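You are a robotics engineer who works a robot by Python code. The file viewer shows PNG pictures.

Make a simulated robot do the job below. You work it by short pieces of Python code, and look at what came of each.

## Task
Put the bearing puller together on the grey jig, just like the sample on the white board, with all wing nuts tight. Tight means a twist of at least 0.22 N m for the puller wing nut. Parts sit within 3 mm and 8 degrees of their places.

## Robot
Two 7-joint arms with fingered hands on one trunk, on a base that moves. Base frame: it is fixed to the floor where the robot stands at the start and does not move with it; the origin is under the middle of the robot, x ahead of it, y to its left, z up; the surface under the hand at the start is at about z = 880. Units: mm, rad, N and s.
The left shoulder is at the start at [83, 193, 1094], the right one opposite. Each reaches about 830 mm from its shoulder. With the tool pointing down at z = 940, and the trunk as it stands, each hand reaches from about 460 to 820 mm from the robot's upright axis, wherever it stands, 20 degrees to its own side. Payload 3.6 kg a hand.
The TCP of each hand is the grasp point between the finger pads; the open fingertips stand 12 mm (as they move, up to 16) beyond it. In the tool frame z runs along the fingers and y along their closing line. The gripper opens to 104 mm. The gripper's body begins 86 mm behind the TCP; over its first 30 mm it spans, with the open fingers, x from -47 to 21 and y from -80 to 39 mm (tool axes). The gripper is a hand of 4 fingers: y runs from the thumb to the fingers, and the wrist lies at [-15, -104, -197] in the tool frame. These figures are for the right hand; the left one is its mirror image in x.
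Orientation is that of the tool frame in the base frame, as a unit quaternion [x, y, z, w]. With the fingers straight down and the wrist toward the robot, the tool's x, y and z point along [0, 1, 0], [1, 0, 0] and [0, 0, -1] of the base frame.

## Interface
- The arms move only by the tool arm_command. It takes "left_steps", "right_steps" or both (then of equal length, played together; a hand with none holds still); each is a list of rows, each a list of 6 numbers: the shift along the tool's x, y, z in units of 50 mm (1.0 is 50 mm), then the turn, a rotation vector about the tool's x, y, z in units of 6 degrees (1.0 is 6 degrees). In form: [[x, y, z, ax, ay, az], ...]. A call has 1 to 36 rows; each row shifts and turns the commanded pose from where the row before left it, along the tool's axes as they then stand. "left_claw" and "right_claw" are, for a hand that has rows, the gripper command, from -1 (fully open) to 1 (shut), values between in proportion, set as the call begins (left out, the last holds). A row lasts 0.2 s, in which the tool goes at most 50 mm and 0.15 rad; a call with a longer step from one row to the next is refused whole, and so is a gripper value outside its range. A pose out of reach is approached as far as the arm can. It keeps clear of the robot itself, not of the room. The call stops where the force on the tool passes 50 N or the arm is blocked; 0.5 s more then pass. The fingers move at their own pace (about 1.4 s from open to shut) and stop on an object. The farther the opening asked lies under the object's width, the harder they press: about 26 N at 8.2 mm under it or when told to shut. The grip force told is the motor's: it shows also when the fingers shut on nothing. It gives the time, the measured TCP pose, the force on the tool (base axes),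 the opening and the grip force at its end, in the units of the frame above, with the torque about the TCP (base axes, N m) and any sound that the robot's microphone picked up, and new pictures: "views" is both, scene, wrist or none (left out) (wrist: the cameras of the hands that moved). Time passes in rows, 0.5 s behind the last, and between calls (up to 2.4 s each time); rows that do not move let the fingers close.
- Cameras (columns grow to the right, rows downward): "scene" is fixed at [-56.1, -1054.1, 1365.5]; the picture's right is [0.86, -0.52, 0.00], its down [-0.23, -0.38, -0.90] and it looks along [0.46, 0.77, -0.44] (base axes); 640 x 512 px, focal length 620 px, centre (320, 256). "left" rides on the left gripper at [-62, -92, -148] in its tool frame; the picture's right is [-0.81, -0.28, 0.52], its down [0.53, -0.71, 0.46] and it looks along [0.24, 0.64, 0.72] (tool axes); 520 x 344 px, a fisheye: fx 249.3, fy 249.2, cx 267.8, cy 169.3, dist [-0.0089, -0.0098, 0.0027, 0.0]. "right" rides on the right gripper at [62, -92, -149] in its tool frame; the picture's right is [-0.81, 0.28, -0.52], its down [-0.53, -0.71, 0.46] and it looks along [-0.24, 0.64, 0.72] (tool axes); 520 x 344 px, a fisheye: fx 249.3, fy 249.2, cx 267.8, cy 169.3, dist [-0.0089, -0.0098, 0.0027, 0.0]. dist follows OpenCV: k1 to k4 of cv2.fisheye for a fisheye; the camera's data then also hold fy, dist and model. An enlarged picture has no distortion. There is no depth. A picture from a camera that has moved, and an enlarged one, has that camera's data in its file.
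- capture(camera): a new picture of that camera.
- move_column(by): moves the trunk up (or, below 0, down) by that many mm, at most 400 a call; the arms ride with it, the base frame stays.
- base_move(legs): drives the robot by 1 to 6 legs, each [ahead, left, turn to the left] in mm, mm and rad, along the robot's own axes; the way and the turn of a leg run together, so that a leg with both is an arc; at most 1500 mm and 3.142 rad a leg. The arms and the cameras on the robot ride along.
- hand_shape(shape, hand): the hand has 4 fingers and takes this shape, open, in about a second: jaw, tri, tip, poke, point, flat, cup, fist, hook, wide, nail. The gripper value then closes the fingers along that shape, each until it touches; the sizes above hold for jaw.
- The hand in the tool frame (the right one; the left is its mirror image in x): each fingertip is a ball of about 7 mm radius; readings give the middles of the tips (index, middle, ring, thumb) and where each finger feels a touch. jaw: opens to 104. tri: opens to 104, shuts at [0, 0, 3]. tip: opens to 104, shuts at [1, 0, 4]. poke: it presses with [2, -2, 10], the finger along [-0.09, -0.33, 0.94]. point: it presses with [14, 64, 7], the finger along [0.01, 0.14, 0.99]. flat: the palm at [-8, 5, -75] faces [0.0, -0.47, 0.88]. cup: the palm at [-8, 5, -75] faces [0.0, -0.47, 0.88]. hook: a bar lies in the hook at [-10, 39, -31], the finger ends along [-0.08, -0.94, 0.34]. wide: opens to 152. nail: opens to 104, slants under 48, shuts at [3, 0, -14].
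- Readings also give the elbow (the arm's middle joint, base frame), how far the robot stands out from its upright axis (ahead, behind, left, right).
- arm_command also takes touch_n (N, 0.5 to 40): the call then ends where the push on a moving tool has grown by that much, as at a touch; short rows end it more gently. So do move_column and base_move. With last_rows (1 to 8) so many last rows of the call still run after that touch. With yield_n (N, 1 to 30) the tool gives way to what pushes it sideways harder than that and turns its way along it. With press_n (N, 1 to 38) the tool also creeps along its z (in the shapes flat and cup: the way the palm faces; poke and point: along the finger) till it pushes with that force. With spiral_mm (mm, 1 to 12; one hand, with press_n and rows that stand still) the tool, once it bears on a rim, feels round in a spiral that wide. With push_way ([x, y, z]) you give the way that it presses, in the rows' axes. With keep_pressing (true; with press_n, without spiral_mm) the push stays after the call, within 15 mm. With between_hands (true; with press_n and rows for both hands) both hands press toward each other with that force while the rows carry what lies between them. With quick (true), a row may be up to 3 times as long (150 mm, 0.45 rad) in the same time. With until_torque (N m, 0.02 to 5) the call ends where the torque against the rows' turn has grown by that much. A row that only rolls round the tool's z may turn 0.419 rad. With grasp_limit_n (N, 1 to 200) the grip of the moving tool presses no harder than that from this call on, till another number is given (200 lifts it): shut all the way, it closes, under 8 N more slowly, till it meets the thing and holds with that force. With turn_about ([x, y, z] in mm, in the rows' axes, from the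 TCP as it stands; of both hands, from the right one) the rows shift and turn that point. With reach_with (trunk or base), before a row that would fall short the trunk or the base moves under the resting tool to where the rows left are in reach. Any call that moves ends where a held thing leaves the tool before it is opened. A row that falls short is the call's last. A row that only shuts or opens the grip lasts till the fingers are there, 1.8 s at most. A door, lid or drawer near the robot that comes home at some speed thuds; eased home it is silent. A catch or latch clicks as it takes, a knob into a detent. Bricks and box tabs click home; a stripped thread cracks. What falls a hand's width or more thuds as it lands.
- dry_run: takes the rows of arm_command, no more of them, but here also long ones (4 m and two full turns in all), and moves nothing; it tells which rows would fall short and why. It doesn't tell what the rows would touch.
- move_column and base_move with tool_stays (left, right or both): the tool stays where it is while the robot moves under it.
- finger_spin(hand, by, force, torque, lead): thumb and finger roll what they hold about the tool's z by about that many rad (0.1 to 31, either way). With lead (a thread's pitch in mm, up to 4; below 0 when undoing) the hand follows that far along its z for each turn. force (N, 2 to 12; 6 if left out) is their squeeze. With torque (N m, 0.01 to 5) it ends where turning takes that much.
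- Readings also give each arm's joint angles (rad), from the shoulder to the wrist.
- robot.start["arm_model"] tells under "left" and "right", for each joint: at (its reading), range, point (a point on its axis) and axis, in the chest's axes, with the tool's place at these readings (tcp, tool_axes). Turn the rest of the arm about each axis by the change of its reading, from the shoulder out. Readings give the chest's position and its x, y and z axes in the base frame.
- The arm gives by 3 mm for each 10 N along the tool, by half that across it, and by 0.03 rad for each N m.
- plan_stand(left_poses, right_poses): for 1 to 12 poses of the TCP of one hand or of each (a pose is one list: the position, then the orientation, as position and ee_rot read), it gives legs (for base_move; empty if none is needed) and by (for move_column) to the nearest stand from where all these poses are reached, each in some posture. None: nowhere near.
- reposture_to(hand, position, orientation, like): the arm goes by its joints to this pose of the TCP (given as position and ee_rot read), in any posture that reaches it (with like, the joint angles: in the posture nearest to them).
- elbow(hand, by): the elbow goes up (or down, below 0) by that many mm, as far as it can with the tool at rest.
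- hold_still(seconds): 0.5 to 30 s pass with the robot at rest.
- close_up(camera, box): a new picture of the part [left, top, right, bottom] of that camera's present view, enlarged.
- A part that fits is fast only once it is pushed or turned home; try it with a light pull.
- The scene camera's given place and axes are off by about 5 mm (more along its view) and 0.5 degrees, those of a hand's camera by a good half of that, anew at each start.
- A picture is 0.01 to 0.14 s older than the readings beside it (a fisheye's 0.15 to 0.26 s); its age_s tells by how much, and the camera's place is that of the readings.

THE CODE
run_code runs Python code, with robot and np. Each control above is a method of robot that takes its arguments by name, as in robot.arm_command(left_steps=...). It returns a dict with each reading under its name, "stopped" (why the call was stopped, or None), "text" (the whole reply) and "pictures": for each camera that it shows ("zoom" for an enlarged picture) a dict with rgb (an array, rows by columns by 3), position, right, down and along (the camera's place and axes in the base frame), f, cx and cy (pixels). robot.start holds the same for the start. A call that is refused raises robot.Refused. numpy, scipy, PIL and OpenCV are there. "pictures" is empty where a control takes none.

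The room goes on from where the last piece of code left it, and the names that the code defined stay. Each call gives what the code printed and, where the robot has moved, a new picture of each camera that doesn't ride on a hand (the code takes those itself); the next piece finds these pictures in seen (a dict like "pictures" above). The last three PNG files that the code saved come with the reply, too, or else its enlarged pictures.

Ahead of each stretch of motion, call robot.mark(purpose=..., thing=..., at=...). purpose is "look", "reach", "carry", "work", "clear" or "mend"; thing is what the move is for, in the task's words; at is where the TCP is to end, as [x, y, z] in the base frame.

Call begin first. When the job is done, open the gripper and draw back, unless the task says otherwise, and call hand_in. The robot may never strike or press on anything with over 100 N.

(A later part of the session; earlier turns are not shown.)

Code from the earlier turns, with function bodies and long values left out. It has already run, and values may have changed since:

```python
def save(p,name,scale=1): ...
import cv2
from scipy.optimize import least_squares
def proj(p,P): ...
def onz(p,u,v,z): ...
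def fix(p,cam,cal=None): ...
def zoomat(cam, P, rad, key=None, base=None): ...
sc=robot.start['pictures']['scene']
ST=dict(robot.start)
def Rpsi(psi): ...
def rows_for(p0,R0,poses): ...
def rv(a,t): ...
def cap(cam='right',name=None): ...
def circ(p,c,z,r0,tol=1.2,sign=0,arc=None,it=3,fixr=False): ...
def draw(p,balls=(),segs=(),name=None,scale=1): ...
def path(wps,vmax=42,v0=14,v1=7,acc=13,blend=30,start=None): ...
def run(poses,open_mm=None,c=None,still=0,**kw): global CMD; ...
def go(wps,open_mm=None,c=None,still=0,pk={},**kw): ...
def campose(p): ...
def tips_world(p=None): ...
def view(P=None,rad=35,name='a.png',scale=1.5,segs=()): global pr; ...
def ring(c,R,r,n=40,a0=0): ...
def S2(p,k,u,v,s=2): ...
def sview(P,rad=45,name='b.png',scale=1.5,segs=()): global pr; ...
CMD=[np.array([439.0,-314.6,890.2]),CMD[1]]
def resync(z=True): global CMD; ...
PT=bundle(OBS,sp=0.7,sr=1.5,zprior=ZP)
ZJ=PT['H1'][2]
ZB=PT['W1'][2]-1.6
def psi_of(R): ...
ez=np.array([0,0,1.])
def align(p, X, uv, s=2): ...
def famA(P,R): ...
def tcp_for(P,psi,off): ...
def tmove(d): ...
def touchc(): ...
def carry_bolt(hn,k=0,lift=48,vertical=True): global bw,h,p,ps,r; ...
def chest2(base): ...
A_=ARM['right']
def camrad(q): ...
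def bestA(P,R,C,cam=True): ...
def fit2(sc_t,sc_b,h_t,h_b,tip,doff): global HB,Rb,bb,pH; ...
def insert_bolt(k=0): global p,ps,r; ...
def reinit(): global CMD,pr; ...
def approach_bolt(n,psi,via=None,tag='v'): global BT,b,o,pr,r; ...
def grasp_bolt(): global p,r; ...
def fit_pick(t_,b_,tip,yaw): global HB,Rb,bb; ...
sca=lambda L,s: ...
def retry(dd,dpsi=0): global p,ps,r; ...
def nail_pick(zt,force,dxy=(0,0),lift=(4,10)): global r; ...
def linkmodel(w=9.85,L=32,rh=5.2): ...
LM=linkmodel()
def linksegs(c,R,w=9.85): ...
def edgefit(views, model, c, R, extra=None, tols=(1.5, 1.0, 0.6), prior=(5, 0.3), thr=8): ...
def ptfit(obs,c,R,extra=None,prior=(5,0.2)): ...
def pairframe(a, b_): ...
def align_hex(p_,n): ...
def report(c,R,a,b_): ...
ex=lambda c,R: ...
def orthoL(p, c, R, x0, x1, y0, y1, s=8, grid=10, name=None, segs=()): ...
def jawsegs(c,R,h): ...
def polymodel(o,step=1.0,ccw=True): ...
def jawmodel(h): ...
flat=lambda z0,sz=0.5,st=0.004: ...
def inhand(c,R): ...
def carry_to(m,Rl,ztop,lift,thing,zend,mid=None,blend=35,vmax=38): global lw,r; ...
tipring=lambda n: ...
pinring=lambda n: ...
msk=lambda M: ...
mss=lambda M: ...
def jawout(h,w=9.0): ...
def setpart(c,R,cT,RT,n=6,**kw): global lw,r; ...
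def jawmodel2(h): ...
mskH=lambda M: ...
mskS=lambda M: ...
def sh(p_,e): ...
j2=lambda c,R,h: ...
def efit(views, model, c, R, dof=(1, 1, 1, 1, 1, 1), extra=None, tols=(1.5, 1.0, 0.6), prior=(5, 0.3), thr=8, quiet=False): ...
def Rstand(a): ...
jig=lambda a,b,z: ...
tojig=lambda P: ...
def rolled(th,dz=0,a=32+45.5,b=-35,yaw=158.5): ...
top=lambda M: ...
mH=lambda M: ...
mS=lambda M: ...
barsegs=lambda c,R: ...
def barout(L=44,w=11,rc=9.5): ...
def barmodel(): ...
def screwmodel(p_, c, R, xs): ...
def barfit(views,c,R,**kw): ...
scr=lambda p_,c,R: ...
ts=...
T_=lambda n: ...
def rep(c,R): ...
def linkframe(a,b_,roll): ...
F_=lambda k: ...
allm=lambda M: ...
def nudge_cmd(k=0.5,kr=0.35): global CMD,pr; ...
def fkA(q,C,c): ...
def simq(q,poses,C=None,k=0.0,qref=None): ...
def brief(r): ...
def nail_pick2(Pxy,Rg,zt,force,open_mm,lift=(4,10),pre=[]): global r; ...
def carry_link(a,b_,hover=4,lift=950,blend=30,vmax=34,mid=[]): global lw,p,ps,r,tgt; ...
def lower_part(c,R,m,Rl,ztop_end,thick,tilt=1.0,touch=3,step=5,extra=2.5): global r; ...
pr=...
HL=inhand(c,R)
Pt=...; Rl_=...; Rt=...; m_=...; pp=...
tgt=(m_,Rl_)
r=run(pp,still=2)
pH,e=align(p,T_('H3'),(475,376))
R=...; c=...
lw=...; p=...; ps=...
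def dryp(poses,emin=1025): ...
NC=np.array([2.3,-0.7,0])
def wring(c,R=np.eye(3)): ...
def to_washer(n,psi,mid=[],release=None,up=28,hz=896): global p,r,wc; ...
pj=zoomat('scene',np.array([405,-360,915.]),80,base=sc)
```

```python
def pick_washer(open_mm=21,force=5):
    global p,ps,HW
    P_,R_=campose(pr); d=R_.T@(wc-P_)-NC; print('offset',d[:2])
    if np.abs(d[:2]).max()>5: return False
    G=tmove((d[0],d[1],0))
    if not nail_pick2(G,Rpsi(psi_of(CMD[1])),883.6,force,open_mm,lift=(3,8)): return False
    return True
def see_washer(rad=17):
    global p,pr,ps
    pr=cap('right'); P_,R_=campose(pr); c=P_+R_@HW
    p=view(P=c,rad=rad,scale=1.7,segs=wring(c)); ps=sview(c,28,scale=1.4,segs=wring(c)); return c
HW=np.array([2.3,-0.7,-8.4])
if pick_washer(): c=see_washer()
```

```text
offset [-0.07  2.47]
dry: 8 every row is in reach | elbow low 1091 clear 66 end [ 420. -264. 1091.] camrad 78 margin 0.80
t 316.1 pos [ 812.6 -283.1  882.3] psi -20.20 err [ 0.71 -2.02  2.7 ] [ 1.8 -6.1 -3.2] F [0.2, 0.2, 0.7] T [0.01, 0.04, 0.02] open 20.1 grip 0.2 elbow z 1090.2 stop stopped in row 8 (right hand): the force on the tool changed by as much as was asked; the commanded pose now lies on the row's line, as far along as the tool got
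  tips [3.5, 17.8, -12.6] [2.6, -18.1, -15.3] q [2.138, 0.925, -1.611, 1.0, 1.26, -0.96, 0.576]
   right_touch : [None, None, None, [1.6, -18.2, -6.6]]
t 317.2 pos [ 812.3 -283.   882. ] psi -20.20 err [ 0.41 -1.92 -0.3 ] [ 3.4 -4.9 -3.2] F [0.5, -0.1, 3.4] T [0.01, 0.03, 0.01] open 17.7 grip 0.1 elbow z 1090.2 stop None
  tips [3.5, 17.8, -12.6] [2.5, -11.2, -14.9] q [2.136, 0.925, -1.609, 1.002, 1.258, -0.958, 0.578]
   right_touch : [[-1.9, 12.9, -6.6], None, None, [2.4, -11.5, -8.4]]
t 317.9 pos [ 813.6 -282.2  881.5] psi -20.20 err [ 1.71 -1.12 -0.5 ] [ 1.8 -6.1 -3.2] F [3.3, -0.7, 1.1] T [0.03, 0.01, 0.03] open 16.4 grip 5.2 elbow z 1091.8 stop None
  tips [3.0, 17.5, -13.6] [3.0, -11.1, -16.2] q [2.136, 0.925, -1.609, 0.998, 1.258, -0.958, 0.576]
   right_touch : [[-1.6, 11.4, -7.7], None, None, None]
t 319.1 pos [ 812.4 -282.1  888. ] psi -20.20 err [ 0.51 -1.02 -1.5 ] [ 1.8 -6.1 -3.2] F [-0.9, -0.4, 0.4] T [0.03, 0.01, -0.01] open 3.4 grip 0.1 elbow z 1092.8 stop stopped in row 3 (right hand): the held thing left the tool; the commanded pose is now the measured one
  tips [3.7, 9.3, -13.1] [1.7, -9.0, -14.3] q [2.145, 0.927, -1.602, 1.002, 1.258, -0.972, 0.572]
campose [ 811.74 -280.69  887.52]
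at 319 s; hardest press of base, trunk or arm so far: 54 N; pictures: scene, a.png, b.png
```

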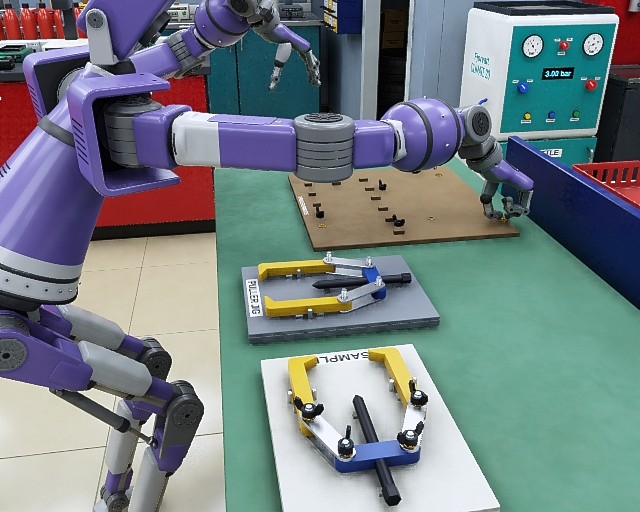

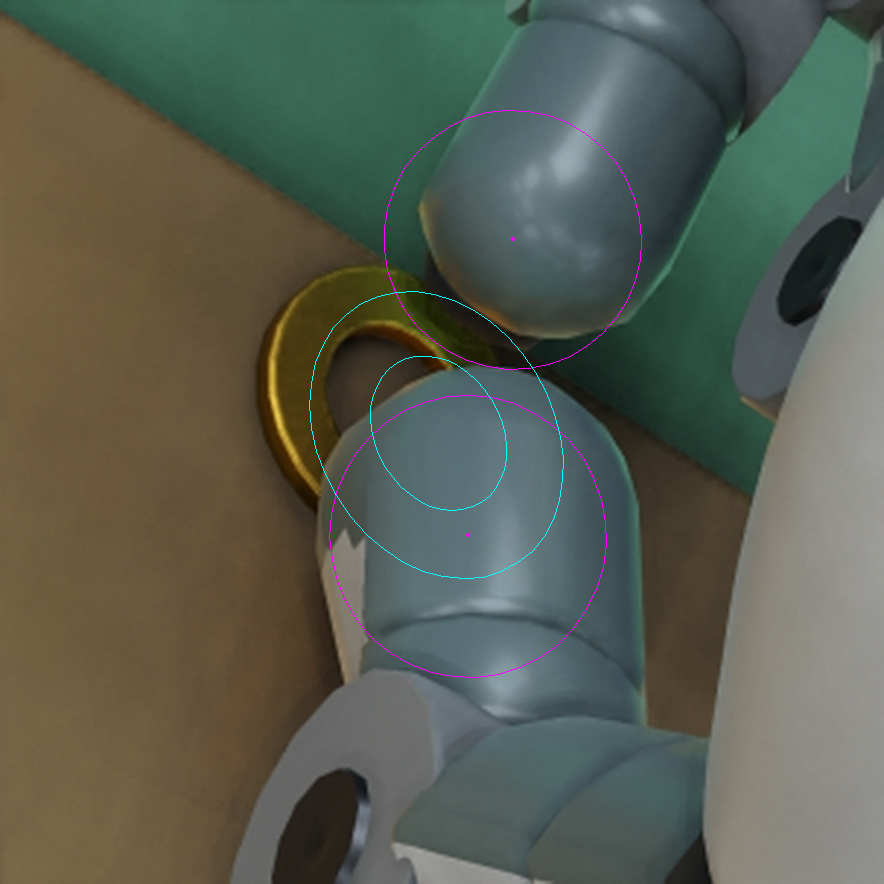

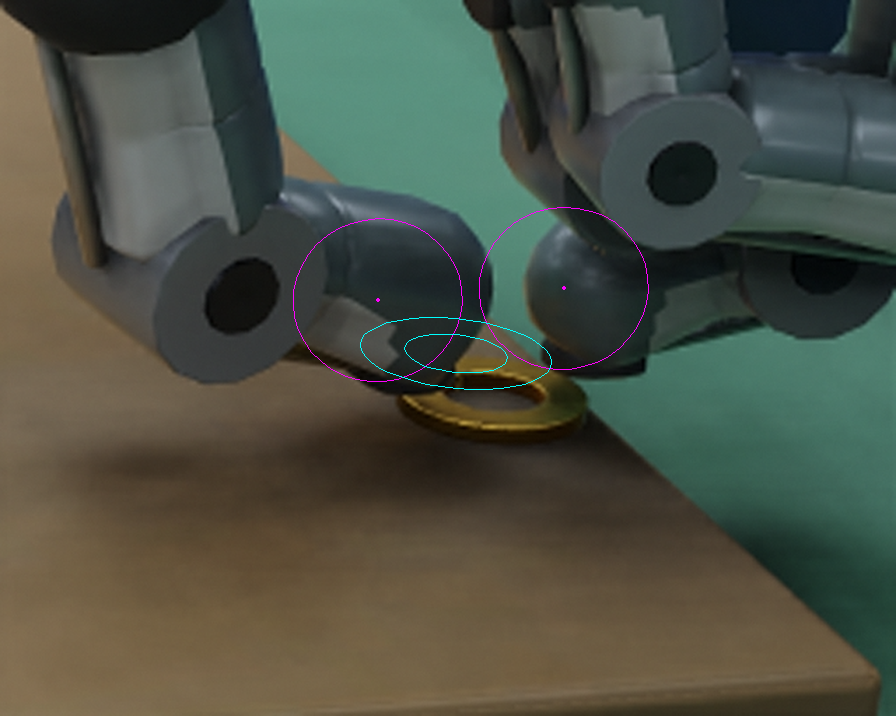

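```python
reinit(); CMD[1]=Rpsi(-20.2)
robot.mark(purpose='mend',thing='washer',at=CMD[0].tolist())
r=run([],open_mm=23,still=1)
pr=cap('right'); w0=np.array([816.,-281,892.4]); p=zoomat('right',w0,24,base=pr)
c,e=circ(p,w0,892.4,8,tol=3.0,it=4,arc=(-60,150)); c2,e2=circ(p,c,892.4,4.4,tol=1.0,arc=(-60,150)); print(c,e,c2,e2); wc=c[:3]
P_,R_=campose(pr); print(R_.T@(wc-P_),P_)
orthoL(p,wc*[1,1,0]+[0,0,ZB],rv(ez,np.radians(69.8)),-20,20,-20,16,s=22,grid=4,name='a.png')
ps=sview(wc,28,scale=1.4,segs=wring(wc))
```

```text
reinit [ 812.4 -282.1  888. ] [ 811.74 -280.69  887.52] -20.15213537160744 [ 0.  0. -1.]
t 319.8 pos [ 812.4 -282.2  888. ] psi -20.20 err [ 0.33 -0.81  0.24] [ 1.8 -6.1 -0.1] F [-0.4, 0.3, 1.1] T [-0.01, 0.02, -0.01] open 23.2 grip 0.2 elbow z 1092.8 stop None
  tips [2.0, 19.3, -14.3] [2.8, -19.0, -15.8] q [2.145, 0.927, -1.602, 1.002, 1.258, -0.972, 0.572]
   right_mean force : [0.35, 0.12, 0.19]
[ 814.67 -277.62  892.4     7.91] 0.022767064626463274 [ 814.7  -277.55  892.4     4.38] 0.03285379085777862
[ 4.02  1.68 -4.97] [ 811.72 -280.8   887.42]
campose [ 811.72 -280.8   887.42]
at 320 s; hardest press of base, trunk or arm so far: 54 N; pictures: scene, a.png, b.png
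```

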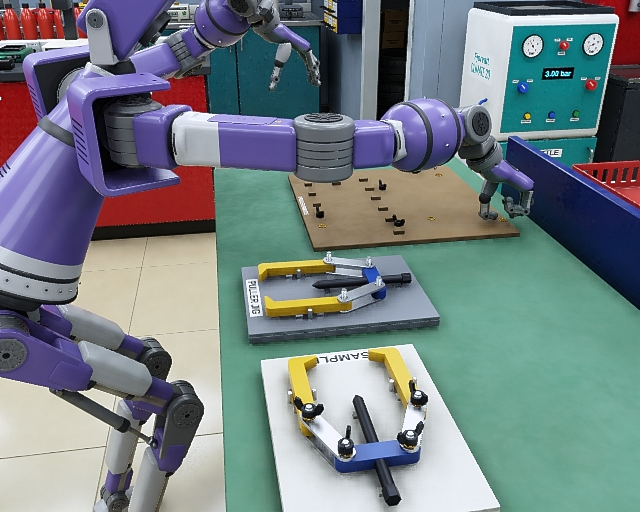

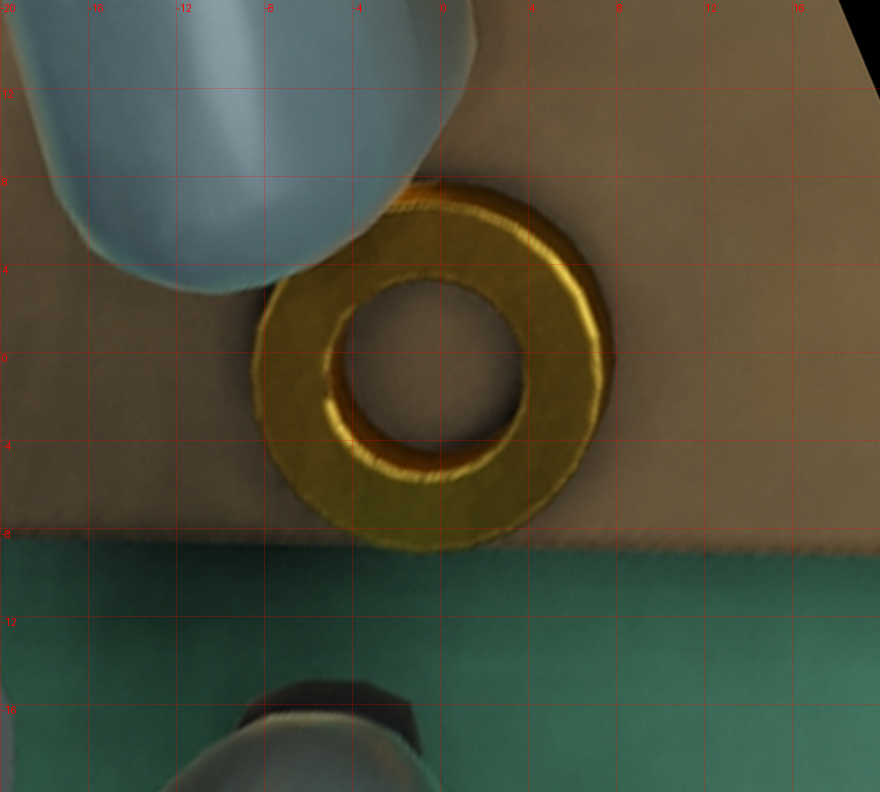

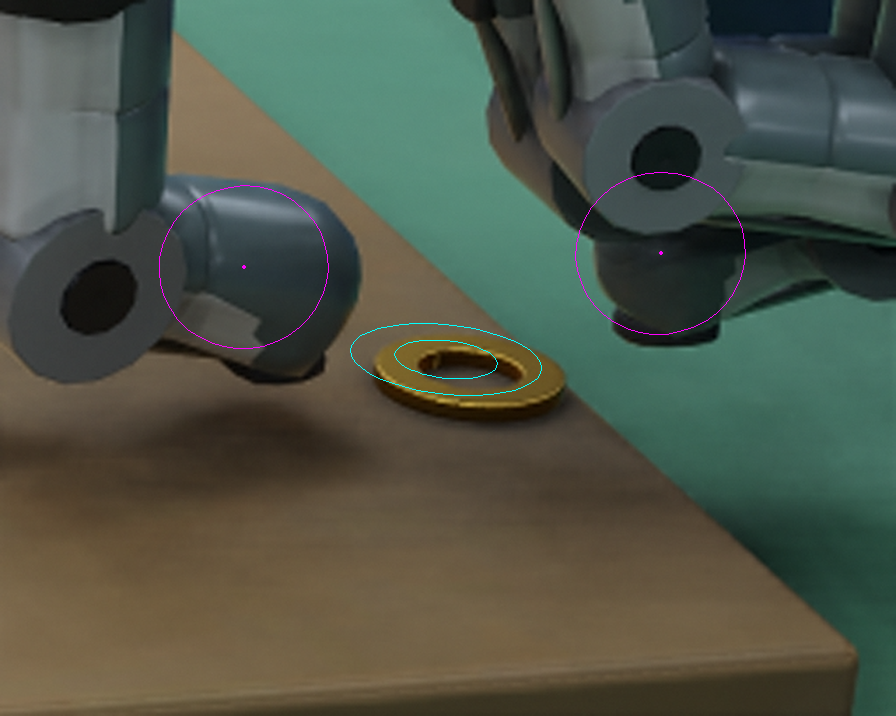

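```python
def wait_grip(force):
    global r
    r=run([],c=1,still=1,grasp_limit_n=force,press_n=2.5); resync()
    for i in range(2):
        if r['right_finger_force']<0.6*force: r=run([],c=1,still=2); 
G=tmove((2.4,6.3,0)); R0=CMD[1]
r=run([(np.array([G[0],G[1],z]),R0) for z in (887.5,885,883.2,882,881,880)],touch_n=1.5)
if r['stopped']: resync()
wait_grip(5); HW=np.array([1.2,-0.7,-8.4]); c=see_washer()
```

```text
t 321.5 pos [ 819.1 -281.3  883.8] psi -20.20 err [0.29 0.02 3.8 ] [ 1.8 -6.1 -0.1] F [0.4, 0.5, -0.5] T [-0.01, 0.01, 0.02] open 23.1 grip 0.1 elbow z 1090.6 stop stopped in row 5 (right hand): the force on the tool changed by as much as was asked; the commanded pose now lies on the row's line, as far along as the tool got
  tips [2.0, 19.3, -14.3] [2.8, -19.0, -15.8] q [2.129, 0.895, -1.593, 0.948, 1.267, -0.96, 0.548]
t 323.4 pos [ 818.9 -281.5  883.4] psi -20.20 err [ 0.09 -0.18 -0.4 ] [ 2.9 -7.7 -0.1] F [-0.4, -0.8, 2.9] T [0.02, 0.03, 0.01] open 10.0 grip 5.5 elbow z 1092.8 stop None
  tips [4.1, 10.9, -13.8] [2.9, -13.7, -14.9] q [2.128, 0.897, -1.592, 0.949, 1.265, -0.956, 0.55]
   right_touch : [[2.3, 6.8, -9.0], None, None, [0.3, -9.1, -8.0]]
campose [ 817.32 -281.75  881.76]
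at 323 s; hardest press of base, trunk or arm so far: 54 N; pictures: scene, a.png, b.png
```

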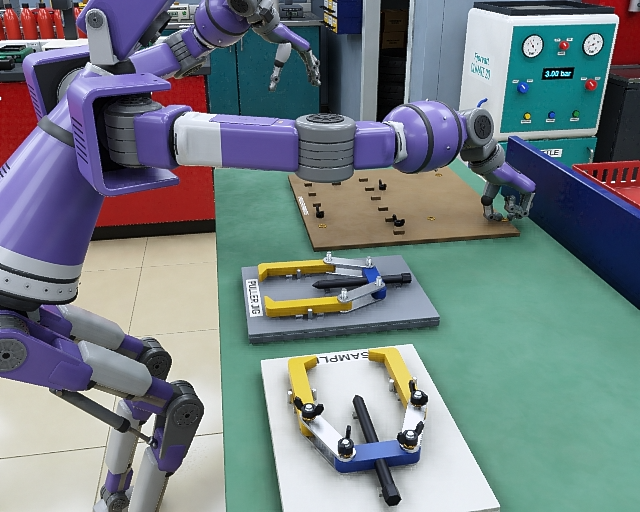

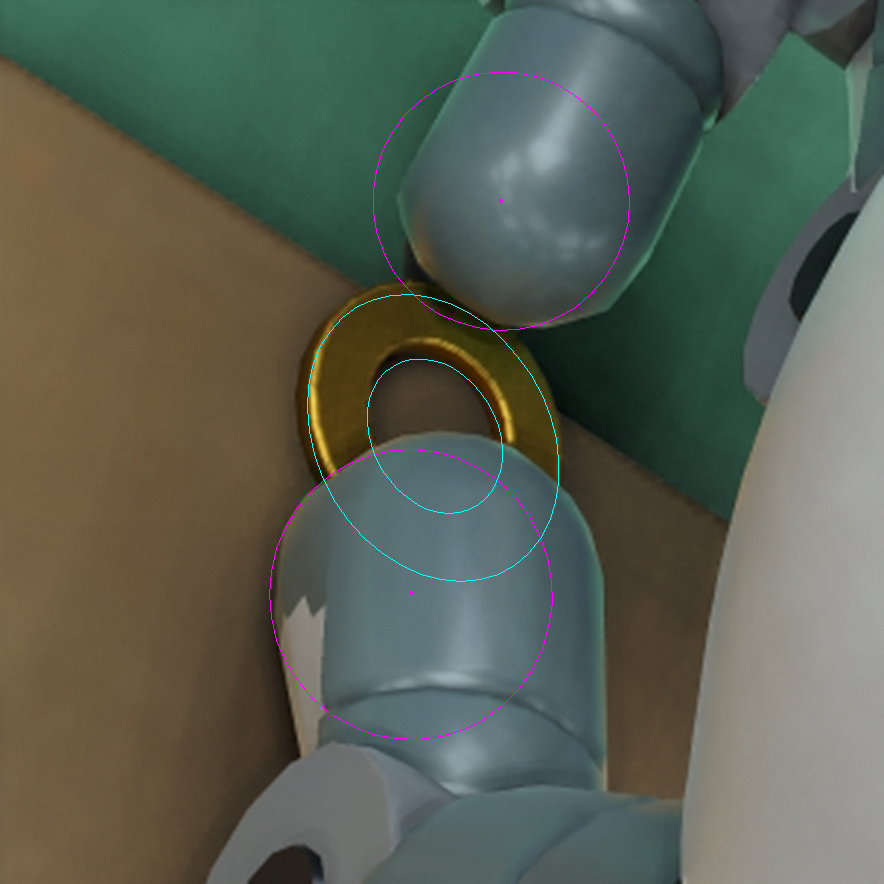

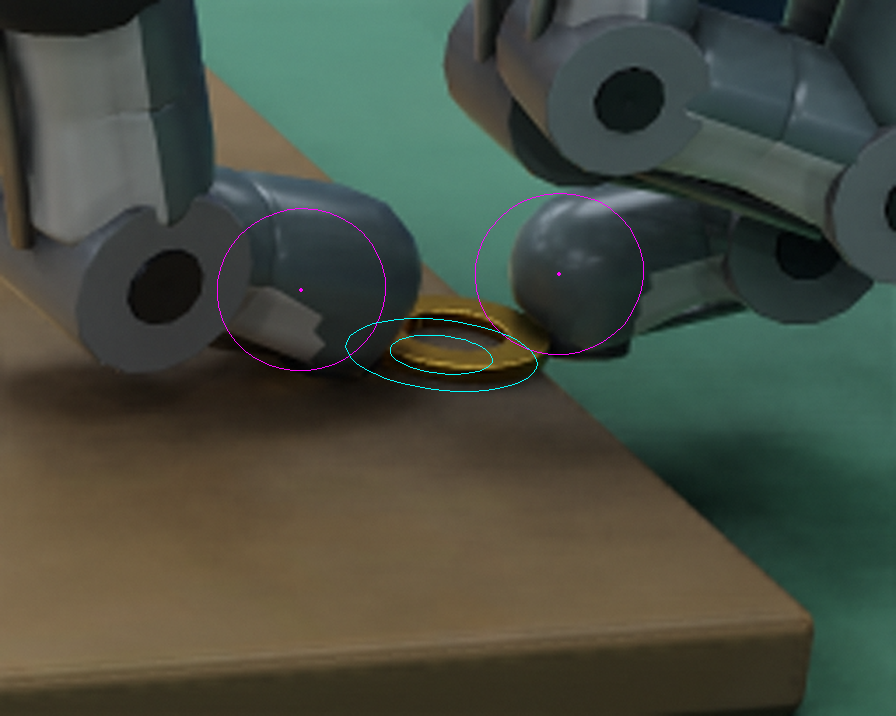

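```python
def toolpic(p_,pr_):
    # the picture with its camera given in a frame that rides on the tool (z up, x = tool x)
    P_,R_=campose(pr_); F=R_@np.diag([1.,-1,-1]); q=dict(p_); q['position']=F.T@(p_['position']-P_)
    for k in ('right','down','along'): q[k]=F.T@np.array(p_[k])
    return q
def washer_inhand(p_,z=9.3):
    q=toolpic(p_,pr); c1,e1=circ(q,(1.2,0.7),z,8,tol=1.8,arc=(-50,25),fixr=True); c2,e2=circ(q,(1.2,0.7),z,4.4,tol=1.5,arc=(-150,20),fixr=True)
    print('washer in hand',c1.round(2),round(e1,2),c2.round(2),round(e2,2)); return np.array([c2[0],-c2[1],-z])
HW=washer_inhand(p)
def carry_washer(n,psi,mid=[],gap=3):
    global r,p,ps
    Rg=Rpsi(psi); Pt=tcp_for(T_(n)+[0,0,1.6+gap],Rg,HW); p0=CMD[0].copy()
    pre=[(p0+[0,0,z],CMD[1]) for z in (3,9)]
    v=(Pt-p0)[:2]; v/=np.linalg.norm(v)
    pp=pre+path([(p0+[10*v[0],10*v[1],42],CMD[1])]+mid+[(Pt+[0,0,12],Rg),(Pt,Rg)],vmax=42,v0=12,v1=4,acc=11,blend=25,start=pre[-1])
    if not dryp(pp+[(Pt-[0,0,16],Rg)]): return False
    robot.mark(purpose='carry',thing='washer',at=(Pt-[0,0,15]).tolist())
    r=run(pp,still=2)
    if r['stopped']: return False
    c=CMD[0]+Rg@HW; sg=wring(c)+[tipring(n),ring(PT[n]*[1,1,0]+[0,0,919.6],np.eye(3),5.2)]
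    ps=sview(T_(n)-[0,0,2],24,scale=1.6,segs=sg); p=view(P=T_(n)-[0,0,2],rad=19,scale=1.9,segs=sg); return True
carry_washer('H3',-22)
```

```text
washer in hand [1.71 0.58 9.3  8.  ] 0.01 [1.77 0.5  9.3  4.4 ] 0.02
dry: 18 every row is in reach | elbow low 1066 clear 66 end [  48. -312. 1067.] camrad 88 margin 0.35
t 326.6 pos [ 508.7 -382.4  932.7] psi -21.35 err [80.58 25.81  5.1 ] [ 2.2 -3.3 11.4] F [0.2, -0.7, 0.3] T [-0.04, 0.01, 0.04] open 0.0 grip 1.3 elbow z 1083.3 stop stopped in row 14 (right hand): the held thing left the tool; the commanded pose is now the measured one
  tips [4.2, 3.8, -12.9] [1.7, -7.7, -15.1] q [2.283, 1.965, -1.534, 1.972, 1.316, -1.147, 0.452]
at 327 s; hardest press of base, trunk or arm so far: 54 N; pictures: scene
```

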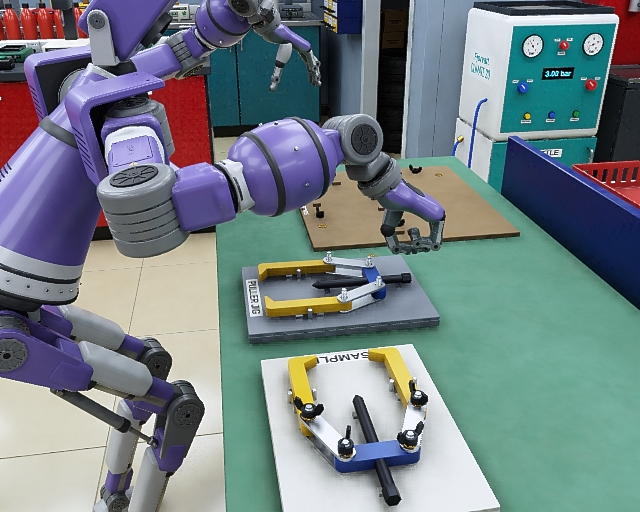

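```python
reinit(); print(r['text'][-300:])
save(pr,'a.png',2)
sc2=cap('scene'); z1=zoomat('scene',np.array([620,-360,885.]),190,base=sc2); draw(z1,name='b.png',scale=2)
```

```text
reinit [ 508.7 -382.4  932.7] [ 509.7  -382.13  933.87] -21.32893650272942 [ 0.  0. -1.]
hest position: [177.3, 151.7, 1103.8]
chest axes: [[0.8366, 0.0301, -0.5471], [-0.0359, 0.9994, 0.0001], [0.5467, 0.0196, 0.8371]]
hardest press of base, trunk or arm so far: 54 N
stops so far: 1
stopped in row 14 (right hand): the held thing left the tool; the commanded pose is now the measured one
at 327 s; hardest press of base, trunk or arm so far: 54 N; pictures: a.png, b.png
```

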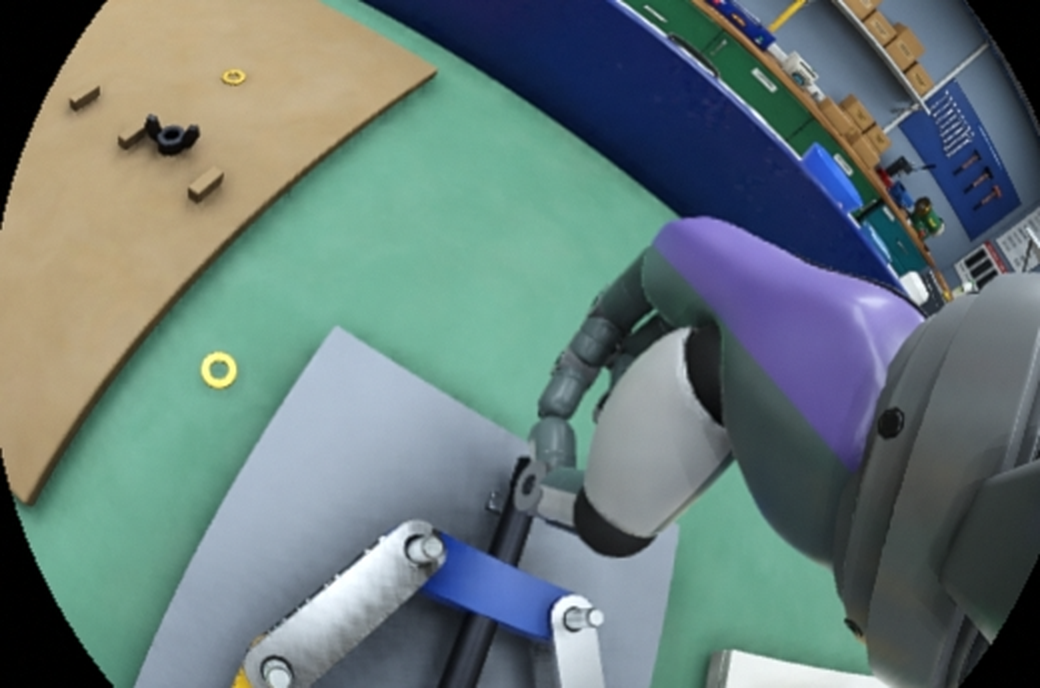

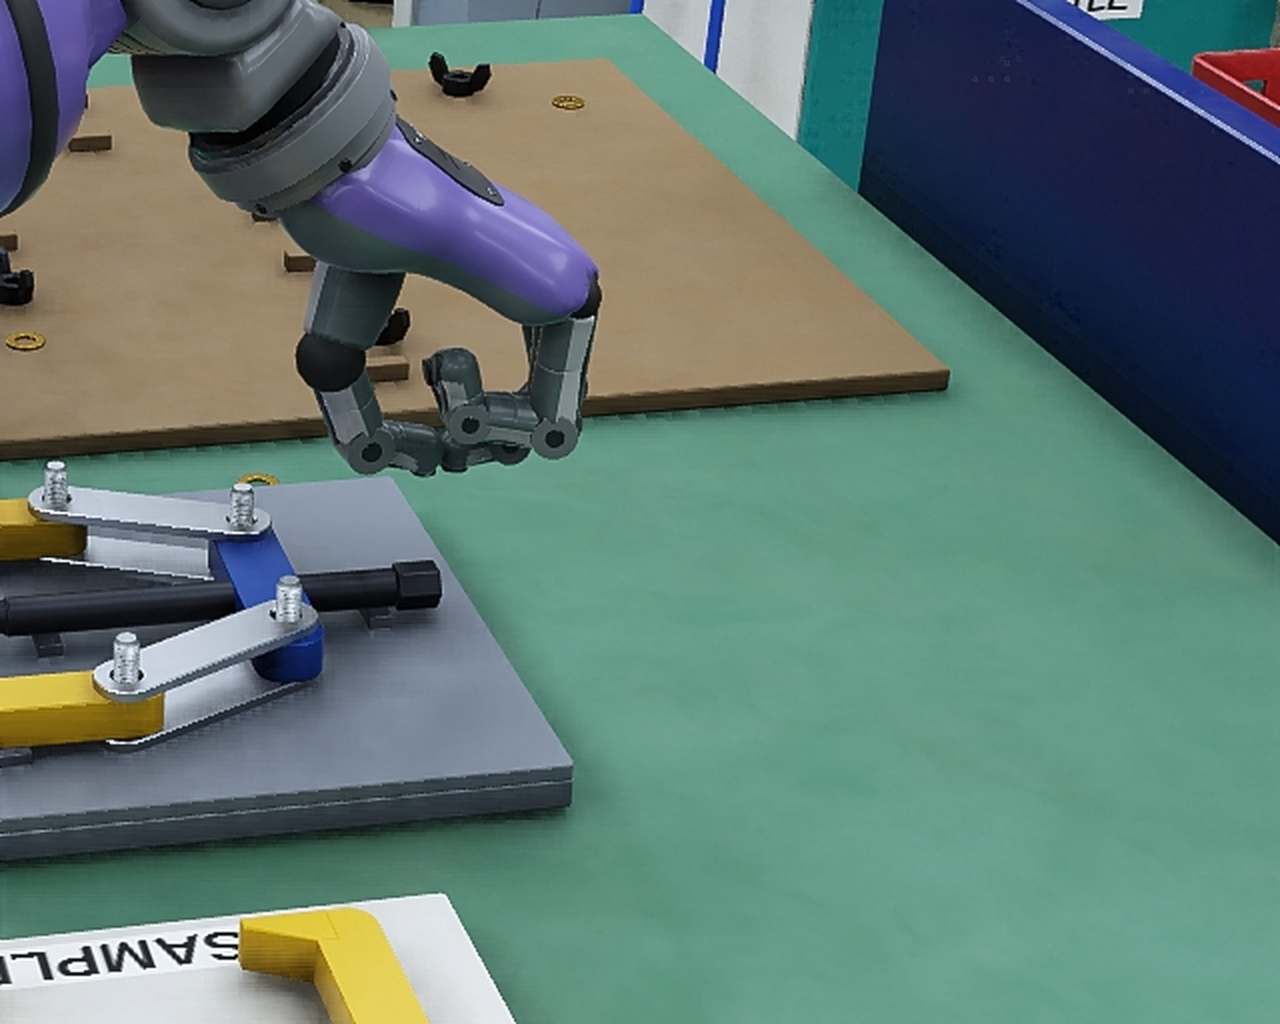

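```python
b0=fix(pr,'right'); w0=onz(b0,219/2,370/2,881.6); p=zoomat('right',w0,24,base=pr)
c,e=circ(p,w0,881.6,8,tol=2.5,it=4); print(c,e,tojig(c[:3]))
print('board edge',tojig(onz(b0,130/2,352/2,880)),tojig(onz(b0,245/2,228/2,880)),'jig edge',tojig(onz(b0,272/2,410/2,ZJ)))
PT['W3']=c[:3].copy()
G=tcp_for(PT['W3'],-21.5,(0.3,-0.7,0))
pp=path([((G[0]-4,G[1]-15,915),-21.5),((G[0],G[1],888),-21.5)],v0=12,v1=6); dryp(pp+[(np.array([G[0],G[1],871]),Rpsi(-21.5))])
```

```text
[ 530.38 -260.31  881.6     7.85] 0.021307651532994853 [-99.6  80.4 881.6]
board edge [-81.8 119.  880. ] [-167.2  118.   880. ] jig edge [-93.1  49.3 897.6]
dry: 8 every row is in reach | elbow low 1081 clear 106 end [ 163. -351. 1087.] camrad 59 margin 0.22
at 327 s; hardest press of base, trunk or arm so far: 54 N; pictures: scene, 846_zoom.png
```

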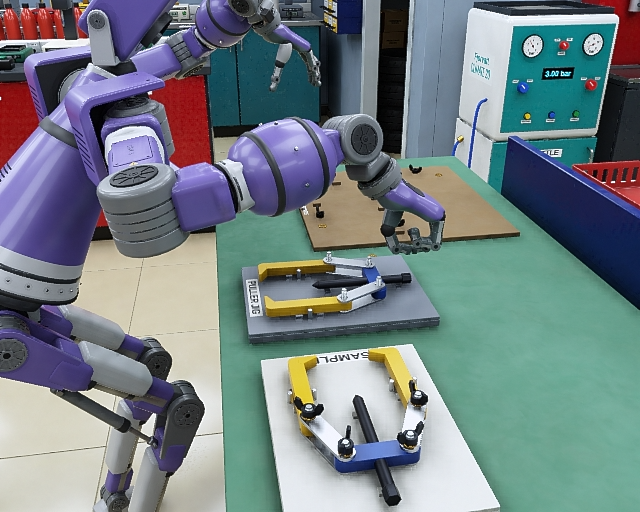

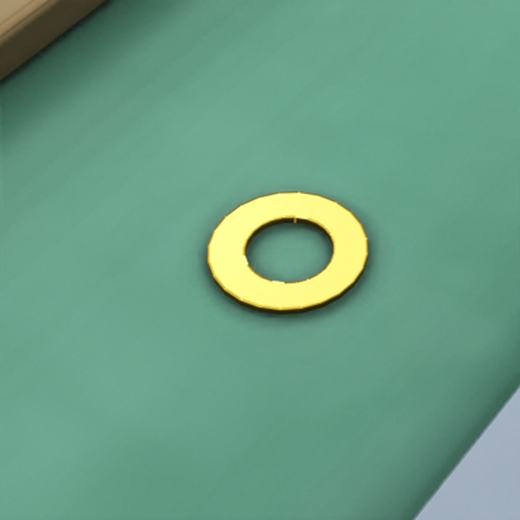

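```python
robot.mark(purpose='mend',thing='washer',at=[float(G[0]),float(G[1]),872.8])
r=run(pp,open_mm=22,still=1); nudge_cmd(0.8)
def find_washer(n,z=892.4):
    global p,wc
    p=zoomat('right',PT[n],24,base=pr); c,e=circ(p,PT[n],z,8,tol=3.0,it=4); c2,e2=circ(p,c,z,4.4,tol=1.0); print(c,round(e,2),c2,round(e2,2))
    wc=c[:3]; tw=tips_world(); draw(p,[(tw[0],7),(tw[3],7)],wring(wc),name='a.png',scale=1.5)
    P_,R_=campose(pr); print('in tool',R_.T@(wc-P_),'cam z',P_[2])
find_washer('W3',881.6)
```

```text
t 328.4 pos [ 529.9 -259.7  888.1] psi -21.44 err [-1.02  1.15  0.1 ] [ 0.6 -4.4  1. ] F [-0.1, -0.4, -0.1] T [0.0, 0.0, -0.02] open 21.8 grip 0.0 elbow z 1090.0 stop None
  tips [2.1, 17.8, -14.5] [2.1, -18.9, -14.5] q [2.189, 1.829, -1.628, 2.299, 1.019, -1.168, 0.993]
[ 529.63 -261.35  881.6     8.72] 0.27 [ 529.76 -261.38  881.6     4.64] 0.15
in tool [-1.41 -0.47  5.  ] cam z 886.6075820199098
at 328 s; hardest press of base, trunk or arm so far: 54 N; pictures: scene, a.png
```

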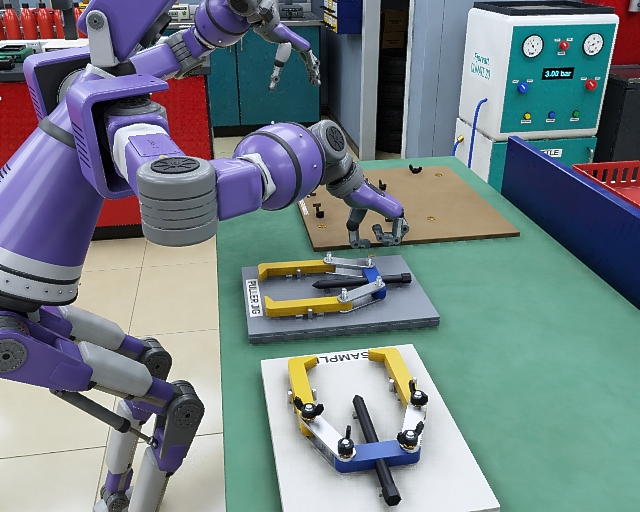

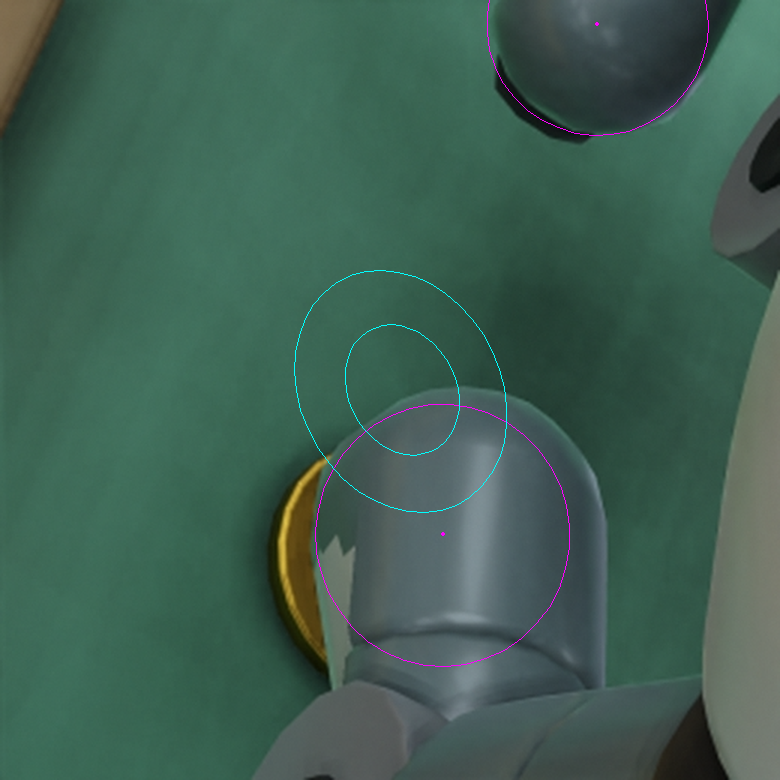

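```python
E=np.array([onz(p,u/1.5,v/1.5,881.6) for u,v in ((328,458),(300,480),(284,512),(278,545),(282,585),(296,622),(318,655))])
s_=least_squares(lambda x:np.linalg.norm(E[:,:2]-x,axis=1)-7.9,[522,-268]); print(s_.x,s_.fun.round(2))
wc=np.r_[s_.x,881.6]; P_,R_=campose(pr); d=R_.T@(wc-P_); print(d,tojig(wc))
PT['W3']=wc.copy(); G=tmove((d[0]-0.2,d[1]+0.7,0))
r=go([((G[0],G[1],880),-21.5)],still=1,pk=dict(vmax=10,v0=7,v1=4)); nudge_cmd(0.5); find_washer('W3',881.6)
```

```text
[ 517.8  -259.86] [-0.12  0.04  0.04  0.06  0.02 -0.05 -0.06]
[ -4.34 -12.03   4.95] [-87.7  76.2 881.6]
t 329.5 pos [ 516.8 -260.7  881.3] psi -21.35 err [-1.36 -0.49  1.3 ] [ 0.6 -4.4  2.6] F [0.5, 0.1, 0.0] T [-0.04, 0.01, 0.04] open 21.8 grip 0.1 elbow z 1086.5 stop None
  tips [2.1, 17.8, -14.5] [2.1, -18.9, -14.5] q [2.171, 1.873, -1.642, 2.332, 0.998, -1.14, 0.997]
[ 519.01 -263.25  881.6     6.67] 0.25 [ 519.07 -262.18  881.6     4.76] 0.2
in tool [-0.8   1.19  0.56] cam z 882.1521137476738
at 330 s; hardest press of base, trunk or arm so far: 54 N; pictures: scene, a.png
```

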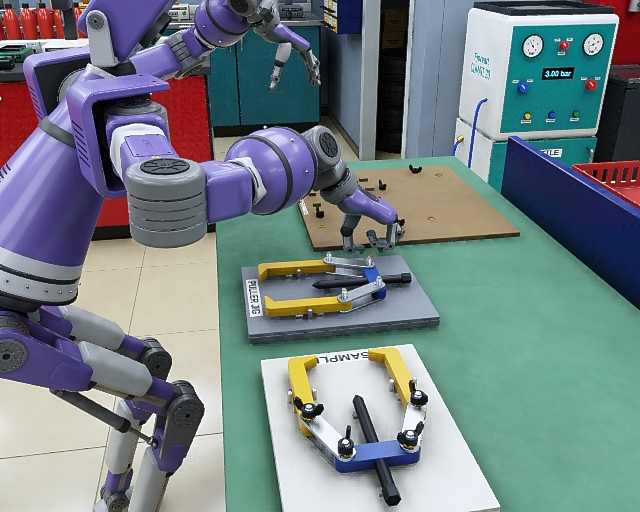

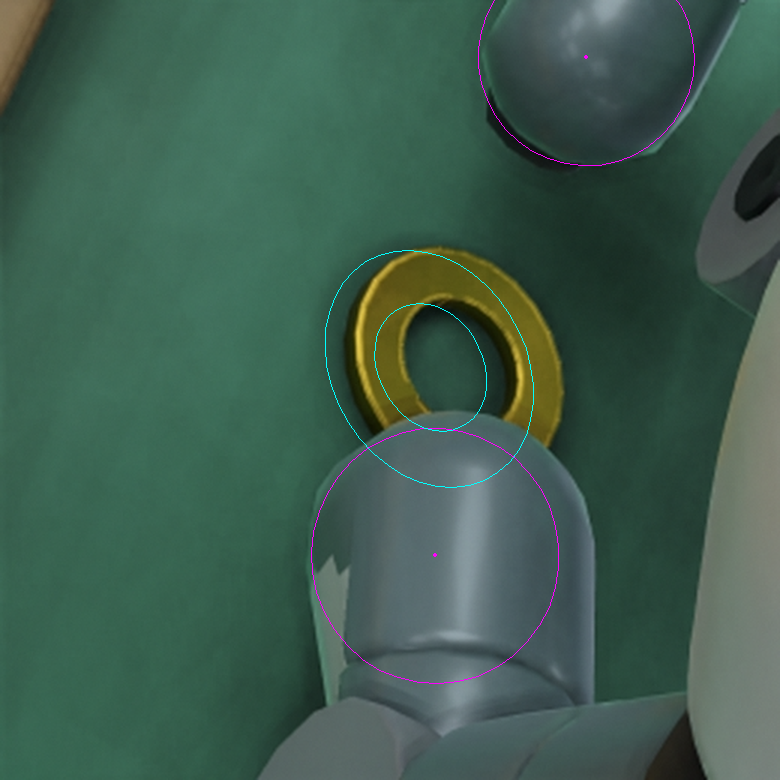

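```python
def wfit(q,c0,z,rng=7):
    g=q['rgb'].astype(np.float32); s=(g[...,0]+g[...,1]-2*g[...,2])/(g.sum(2)+20); s=cv2.GaussianBlur(s,(0,0),1)
    n=int((rng+11)*8); ax=np.arange(-n,n+1)/8.; X,Y=np.meshgrid(ax,ax,indexing='ij')
    uv=proj(q,np.stack([c0[0]+X,c0[1]+Y,np.full(X.shape,z)],-1)).astype(np.float32); O=cv2.remap(s,uv[...,0],uv[...,1],cv2.INTER_LINEAR)
    M=(O>0.52).astype(np.float32); k=np.arange(-80,81)/8.; KX,KY=np.meshgrid(k,k,indexing='ij'); rr=np.hypot(KX,KY)
    K=((rr>4.4)&(rr<7.95))*1.0-1.5*((rr<3.4)|((rr>9.0)&(rr<10)))
    S=cv2.filter2D(M,-1,K.astype(np.float32)); S[(np.abs(X)>rng)|(np.abs(Y)>rng)]=-1e9; i=np.unravel_index(S.argmax(),S.shape)
    c=np.array([c0[0]+X[i],c0[1]+Y[i]]); v=q['position'][:2]-c; a=np.degrees(np.arctan2(v[1],v[0]))
    # the rim on the side away from the camera and the hole's edge on the near side are the top face's own
    c1,e1=circ(q,c,z,7.95,tol=1.3,arc=(a+95,a+265),fixr=True); 
    return c1[:3],c,e1,S.max()/64
def find_washer(n,z=892.4):
    global p,wc
    p=zoomat('right',PT[n],24,base=pr); wc,c0,e,sc0=wfit(p,PT[n],z); print(wc,c0,round(e,2),round(sc0))
    tw=tips_world(); draw(p,[(tw[0],7),(tw[3],7)],wring(wc),name='a.png',scale=1.5)
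    P_,R_=campose(pr); print('in tool',R_.T@(wc-P_),'cam z',P_[2],'cmd z',CMD[0][2])
find_washer('W3',881.6)
```

```text
[ 519.67 -265.66  881.6 ] [ 519.55 -265.23] 0.02 98
in tool [-2.8   2.68  0.56] cam z 882.1521137476738 cmd z 880.8630284369184
at 330 s; hardest press of base, trunk or arm so far: 54 N; pictures: a.png
```

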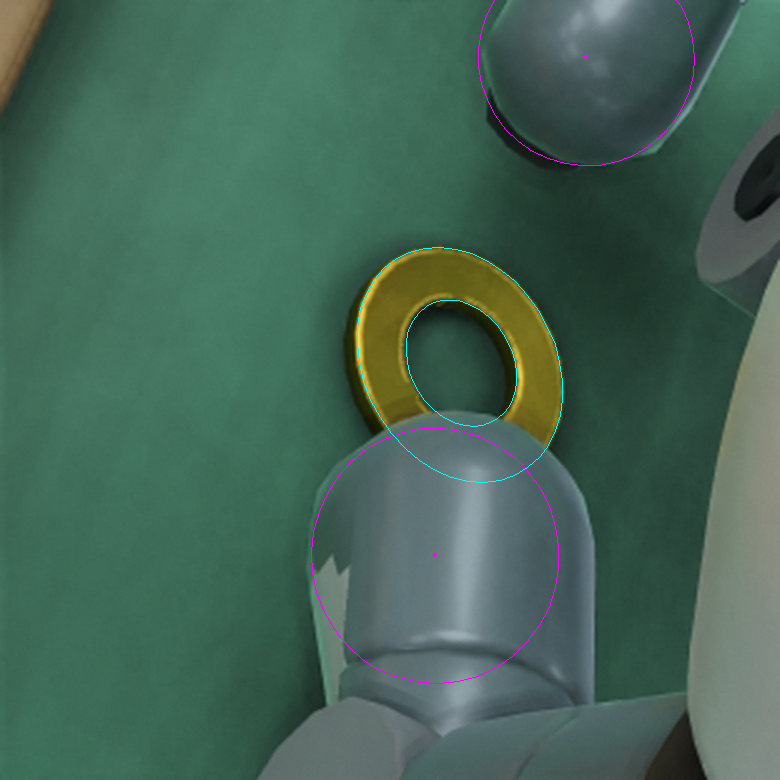

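```python
def touch_down(d,zt,open_mm=None):
    global r,pr,p
    G=tmove((d[0],d[1],0)); R0=Rpsi(psi_of(CMD[1])); z0=CMD[0][2]
    zs=[z0-min(2,(z0-zt)/5)]+[z for z in (zt+8,zt+4,zt+1.8,zt+0.3,zt-1.2,zt-2.5,zt-4) if z<z0-3]
    pp=[(np.array([G[0],G[1],z]),R0) for z in zs]
    if not dryp(pp): return None
    r=run(pp,touch_n=1.5,open_mm=open_mm)
    if r['stopped']: resync()
    pr=cap('right'); P_,R_=campose(pr); p=zoomat('right',P_+R_@np.array([0,0,-8.8]),18,base=pr); q=toolpic(p,pr)
    c,c0,e,s0=wfit(q,(0,0),8.7,rng=6); print('at touch, in tool',round(c[0],2),round(-c[1],2),c0,round(e,2),round(s0))
    draw(q,(),wring(c),name='a.png',scale=1.7); return np.array([c[0],-c[1]])
d=touch_down((-2.8,3.1),872.8)
```

```text
dry: 7 every row is in reach | elbow low 1088 clear 113 end [ 150. -349. 1088.] camrad 60 margin 0.20
t 331.3 pos [ 518.2 -264.7  873.1] psi -21.35 err [-1.49 -0.16  4.3 ] [ 0.6 -4.4  1.7] F [-0.4, 0.1, 0.2] T [0.01, -0.01, 0.0] open 22.7 grip 0.1 elbow z 1090.3 stop stopped in row 6 (right hand): the force on the tool changed by as much as was asked; the commanded pose now lies on the row's line, as far along as the tool got
  tips [2.3, 18.2, -13.5] [2.1, -18.9, -14.5] q [2.154, 1.873, -1.66, 2.316, 0.979, -1.108, 1.0]
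at touch, in tool 0.82 0.05 [1.12 0.12] 0.03 123
at 331 s; hardest press of base, trunk or arm so far: 54 N; pictures: scene, a.png
```

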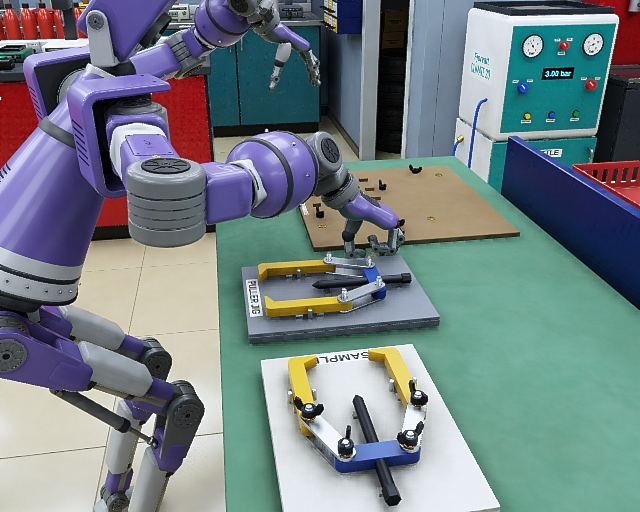

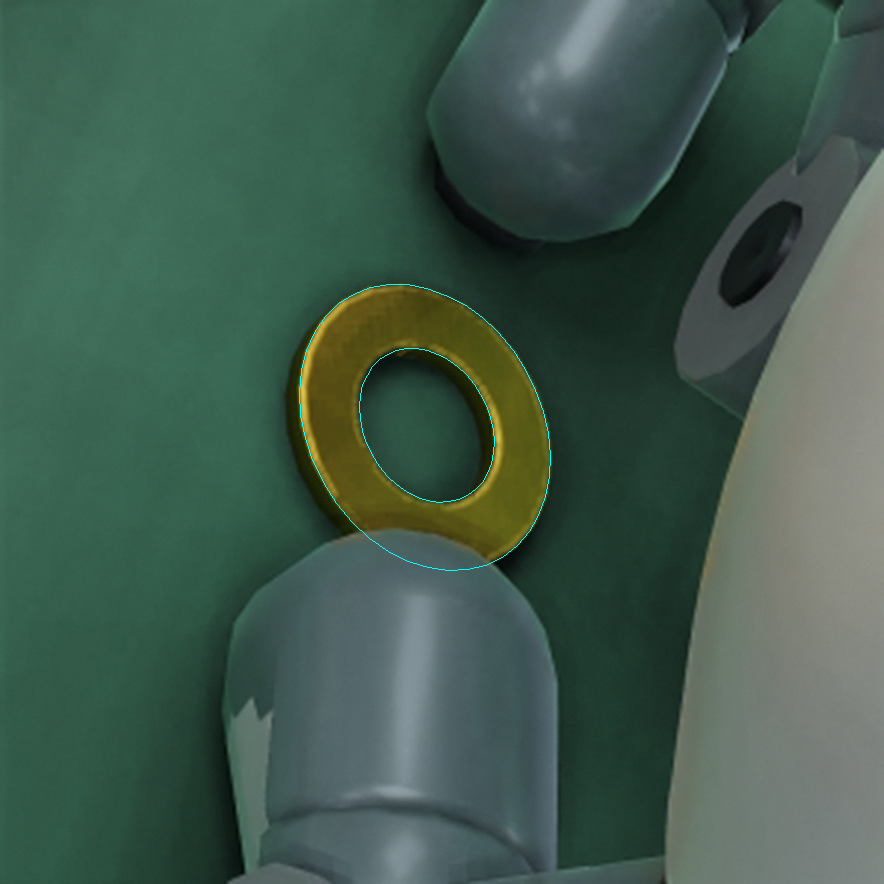

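```python
import inspect
robot.mark(purpose='mend',thing='washer',at=CMD[0].tolist())
G=tmove((0.6,0.5,0))
r=run([(G,CMD[1])],c=1,still=1,grasp_limit_n=3,press_n=2.5); resync()
for i in range(2):
    if r['right_finger_force']<1.8: r=run([],c=1,still=2)
print(r.get('right_touch'))
c=see_washer(); HWn=washer_inhand(p); print(HW,HWn)
```

```text
t 332.6 pos [ 520.4 -265.1  873. ] psi -21.44 err [ 0.03 -0.94 -0.1 ] [-5.   3.8  0.1] F [-0.1, -0.2, 2.8] T [0.01, -0.02, -0.04] open 11.1 grip 3.2 elbow z 1090.8 stop None
  tips [2.9, 10.9, -13.5] [2.3, -14.4, -14.7] q [2.15, 1.861, -1.653, 2.309, 0.984, -1.121, 0.998]
   right_touch : [[3.2, 10.4, -7.9], None, None, [0.5, -8.0, -8.3]]
[[3.2, 10.4, -7.9], None, None, [0.5, -8.0, -8.3]]
campose [ 519.44 -264.73  872.96]
washer in hand [1.01 1.1  9.3  8.  ] 0.03 [1.1  1.22 9.3  4.4 ] 0.02
[ 1.77 -0.5  -9.3 ] [ 1.1  -1.22 -9.3 ]
at 333 s; hardest press of base, trunk or arm so far: 54 N; pictures: scene, a.png, b.png
```

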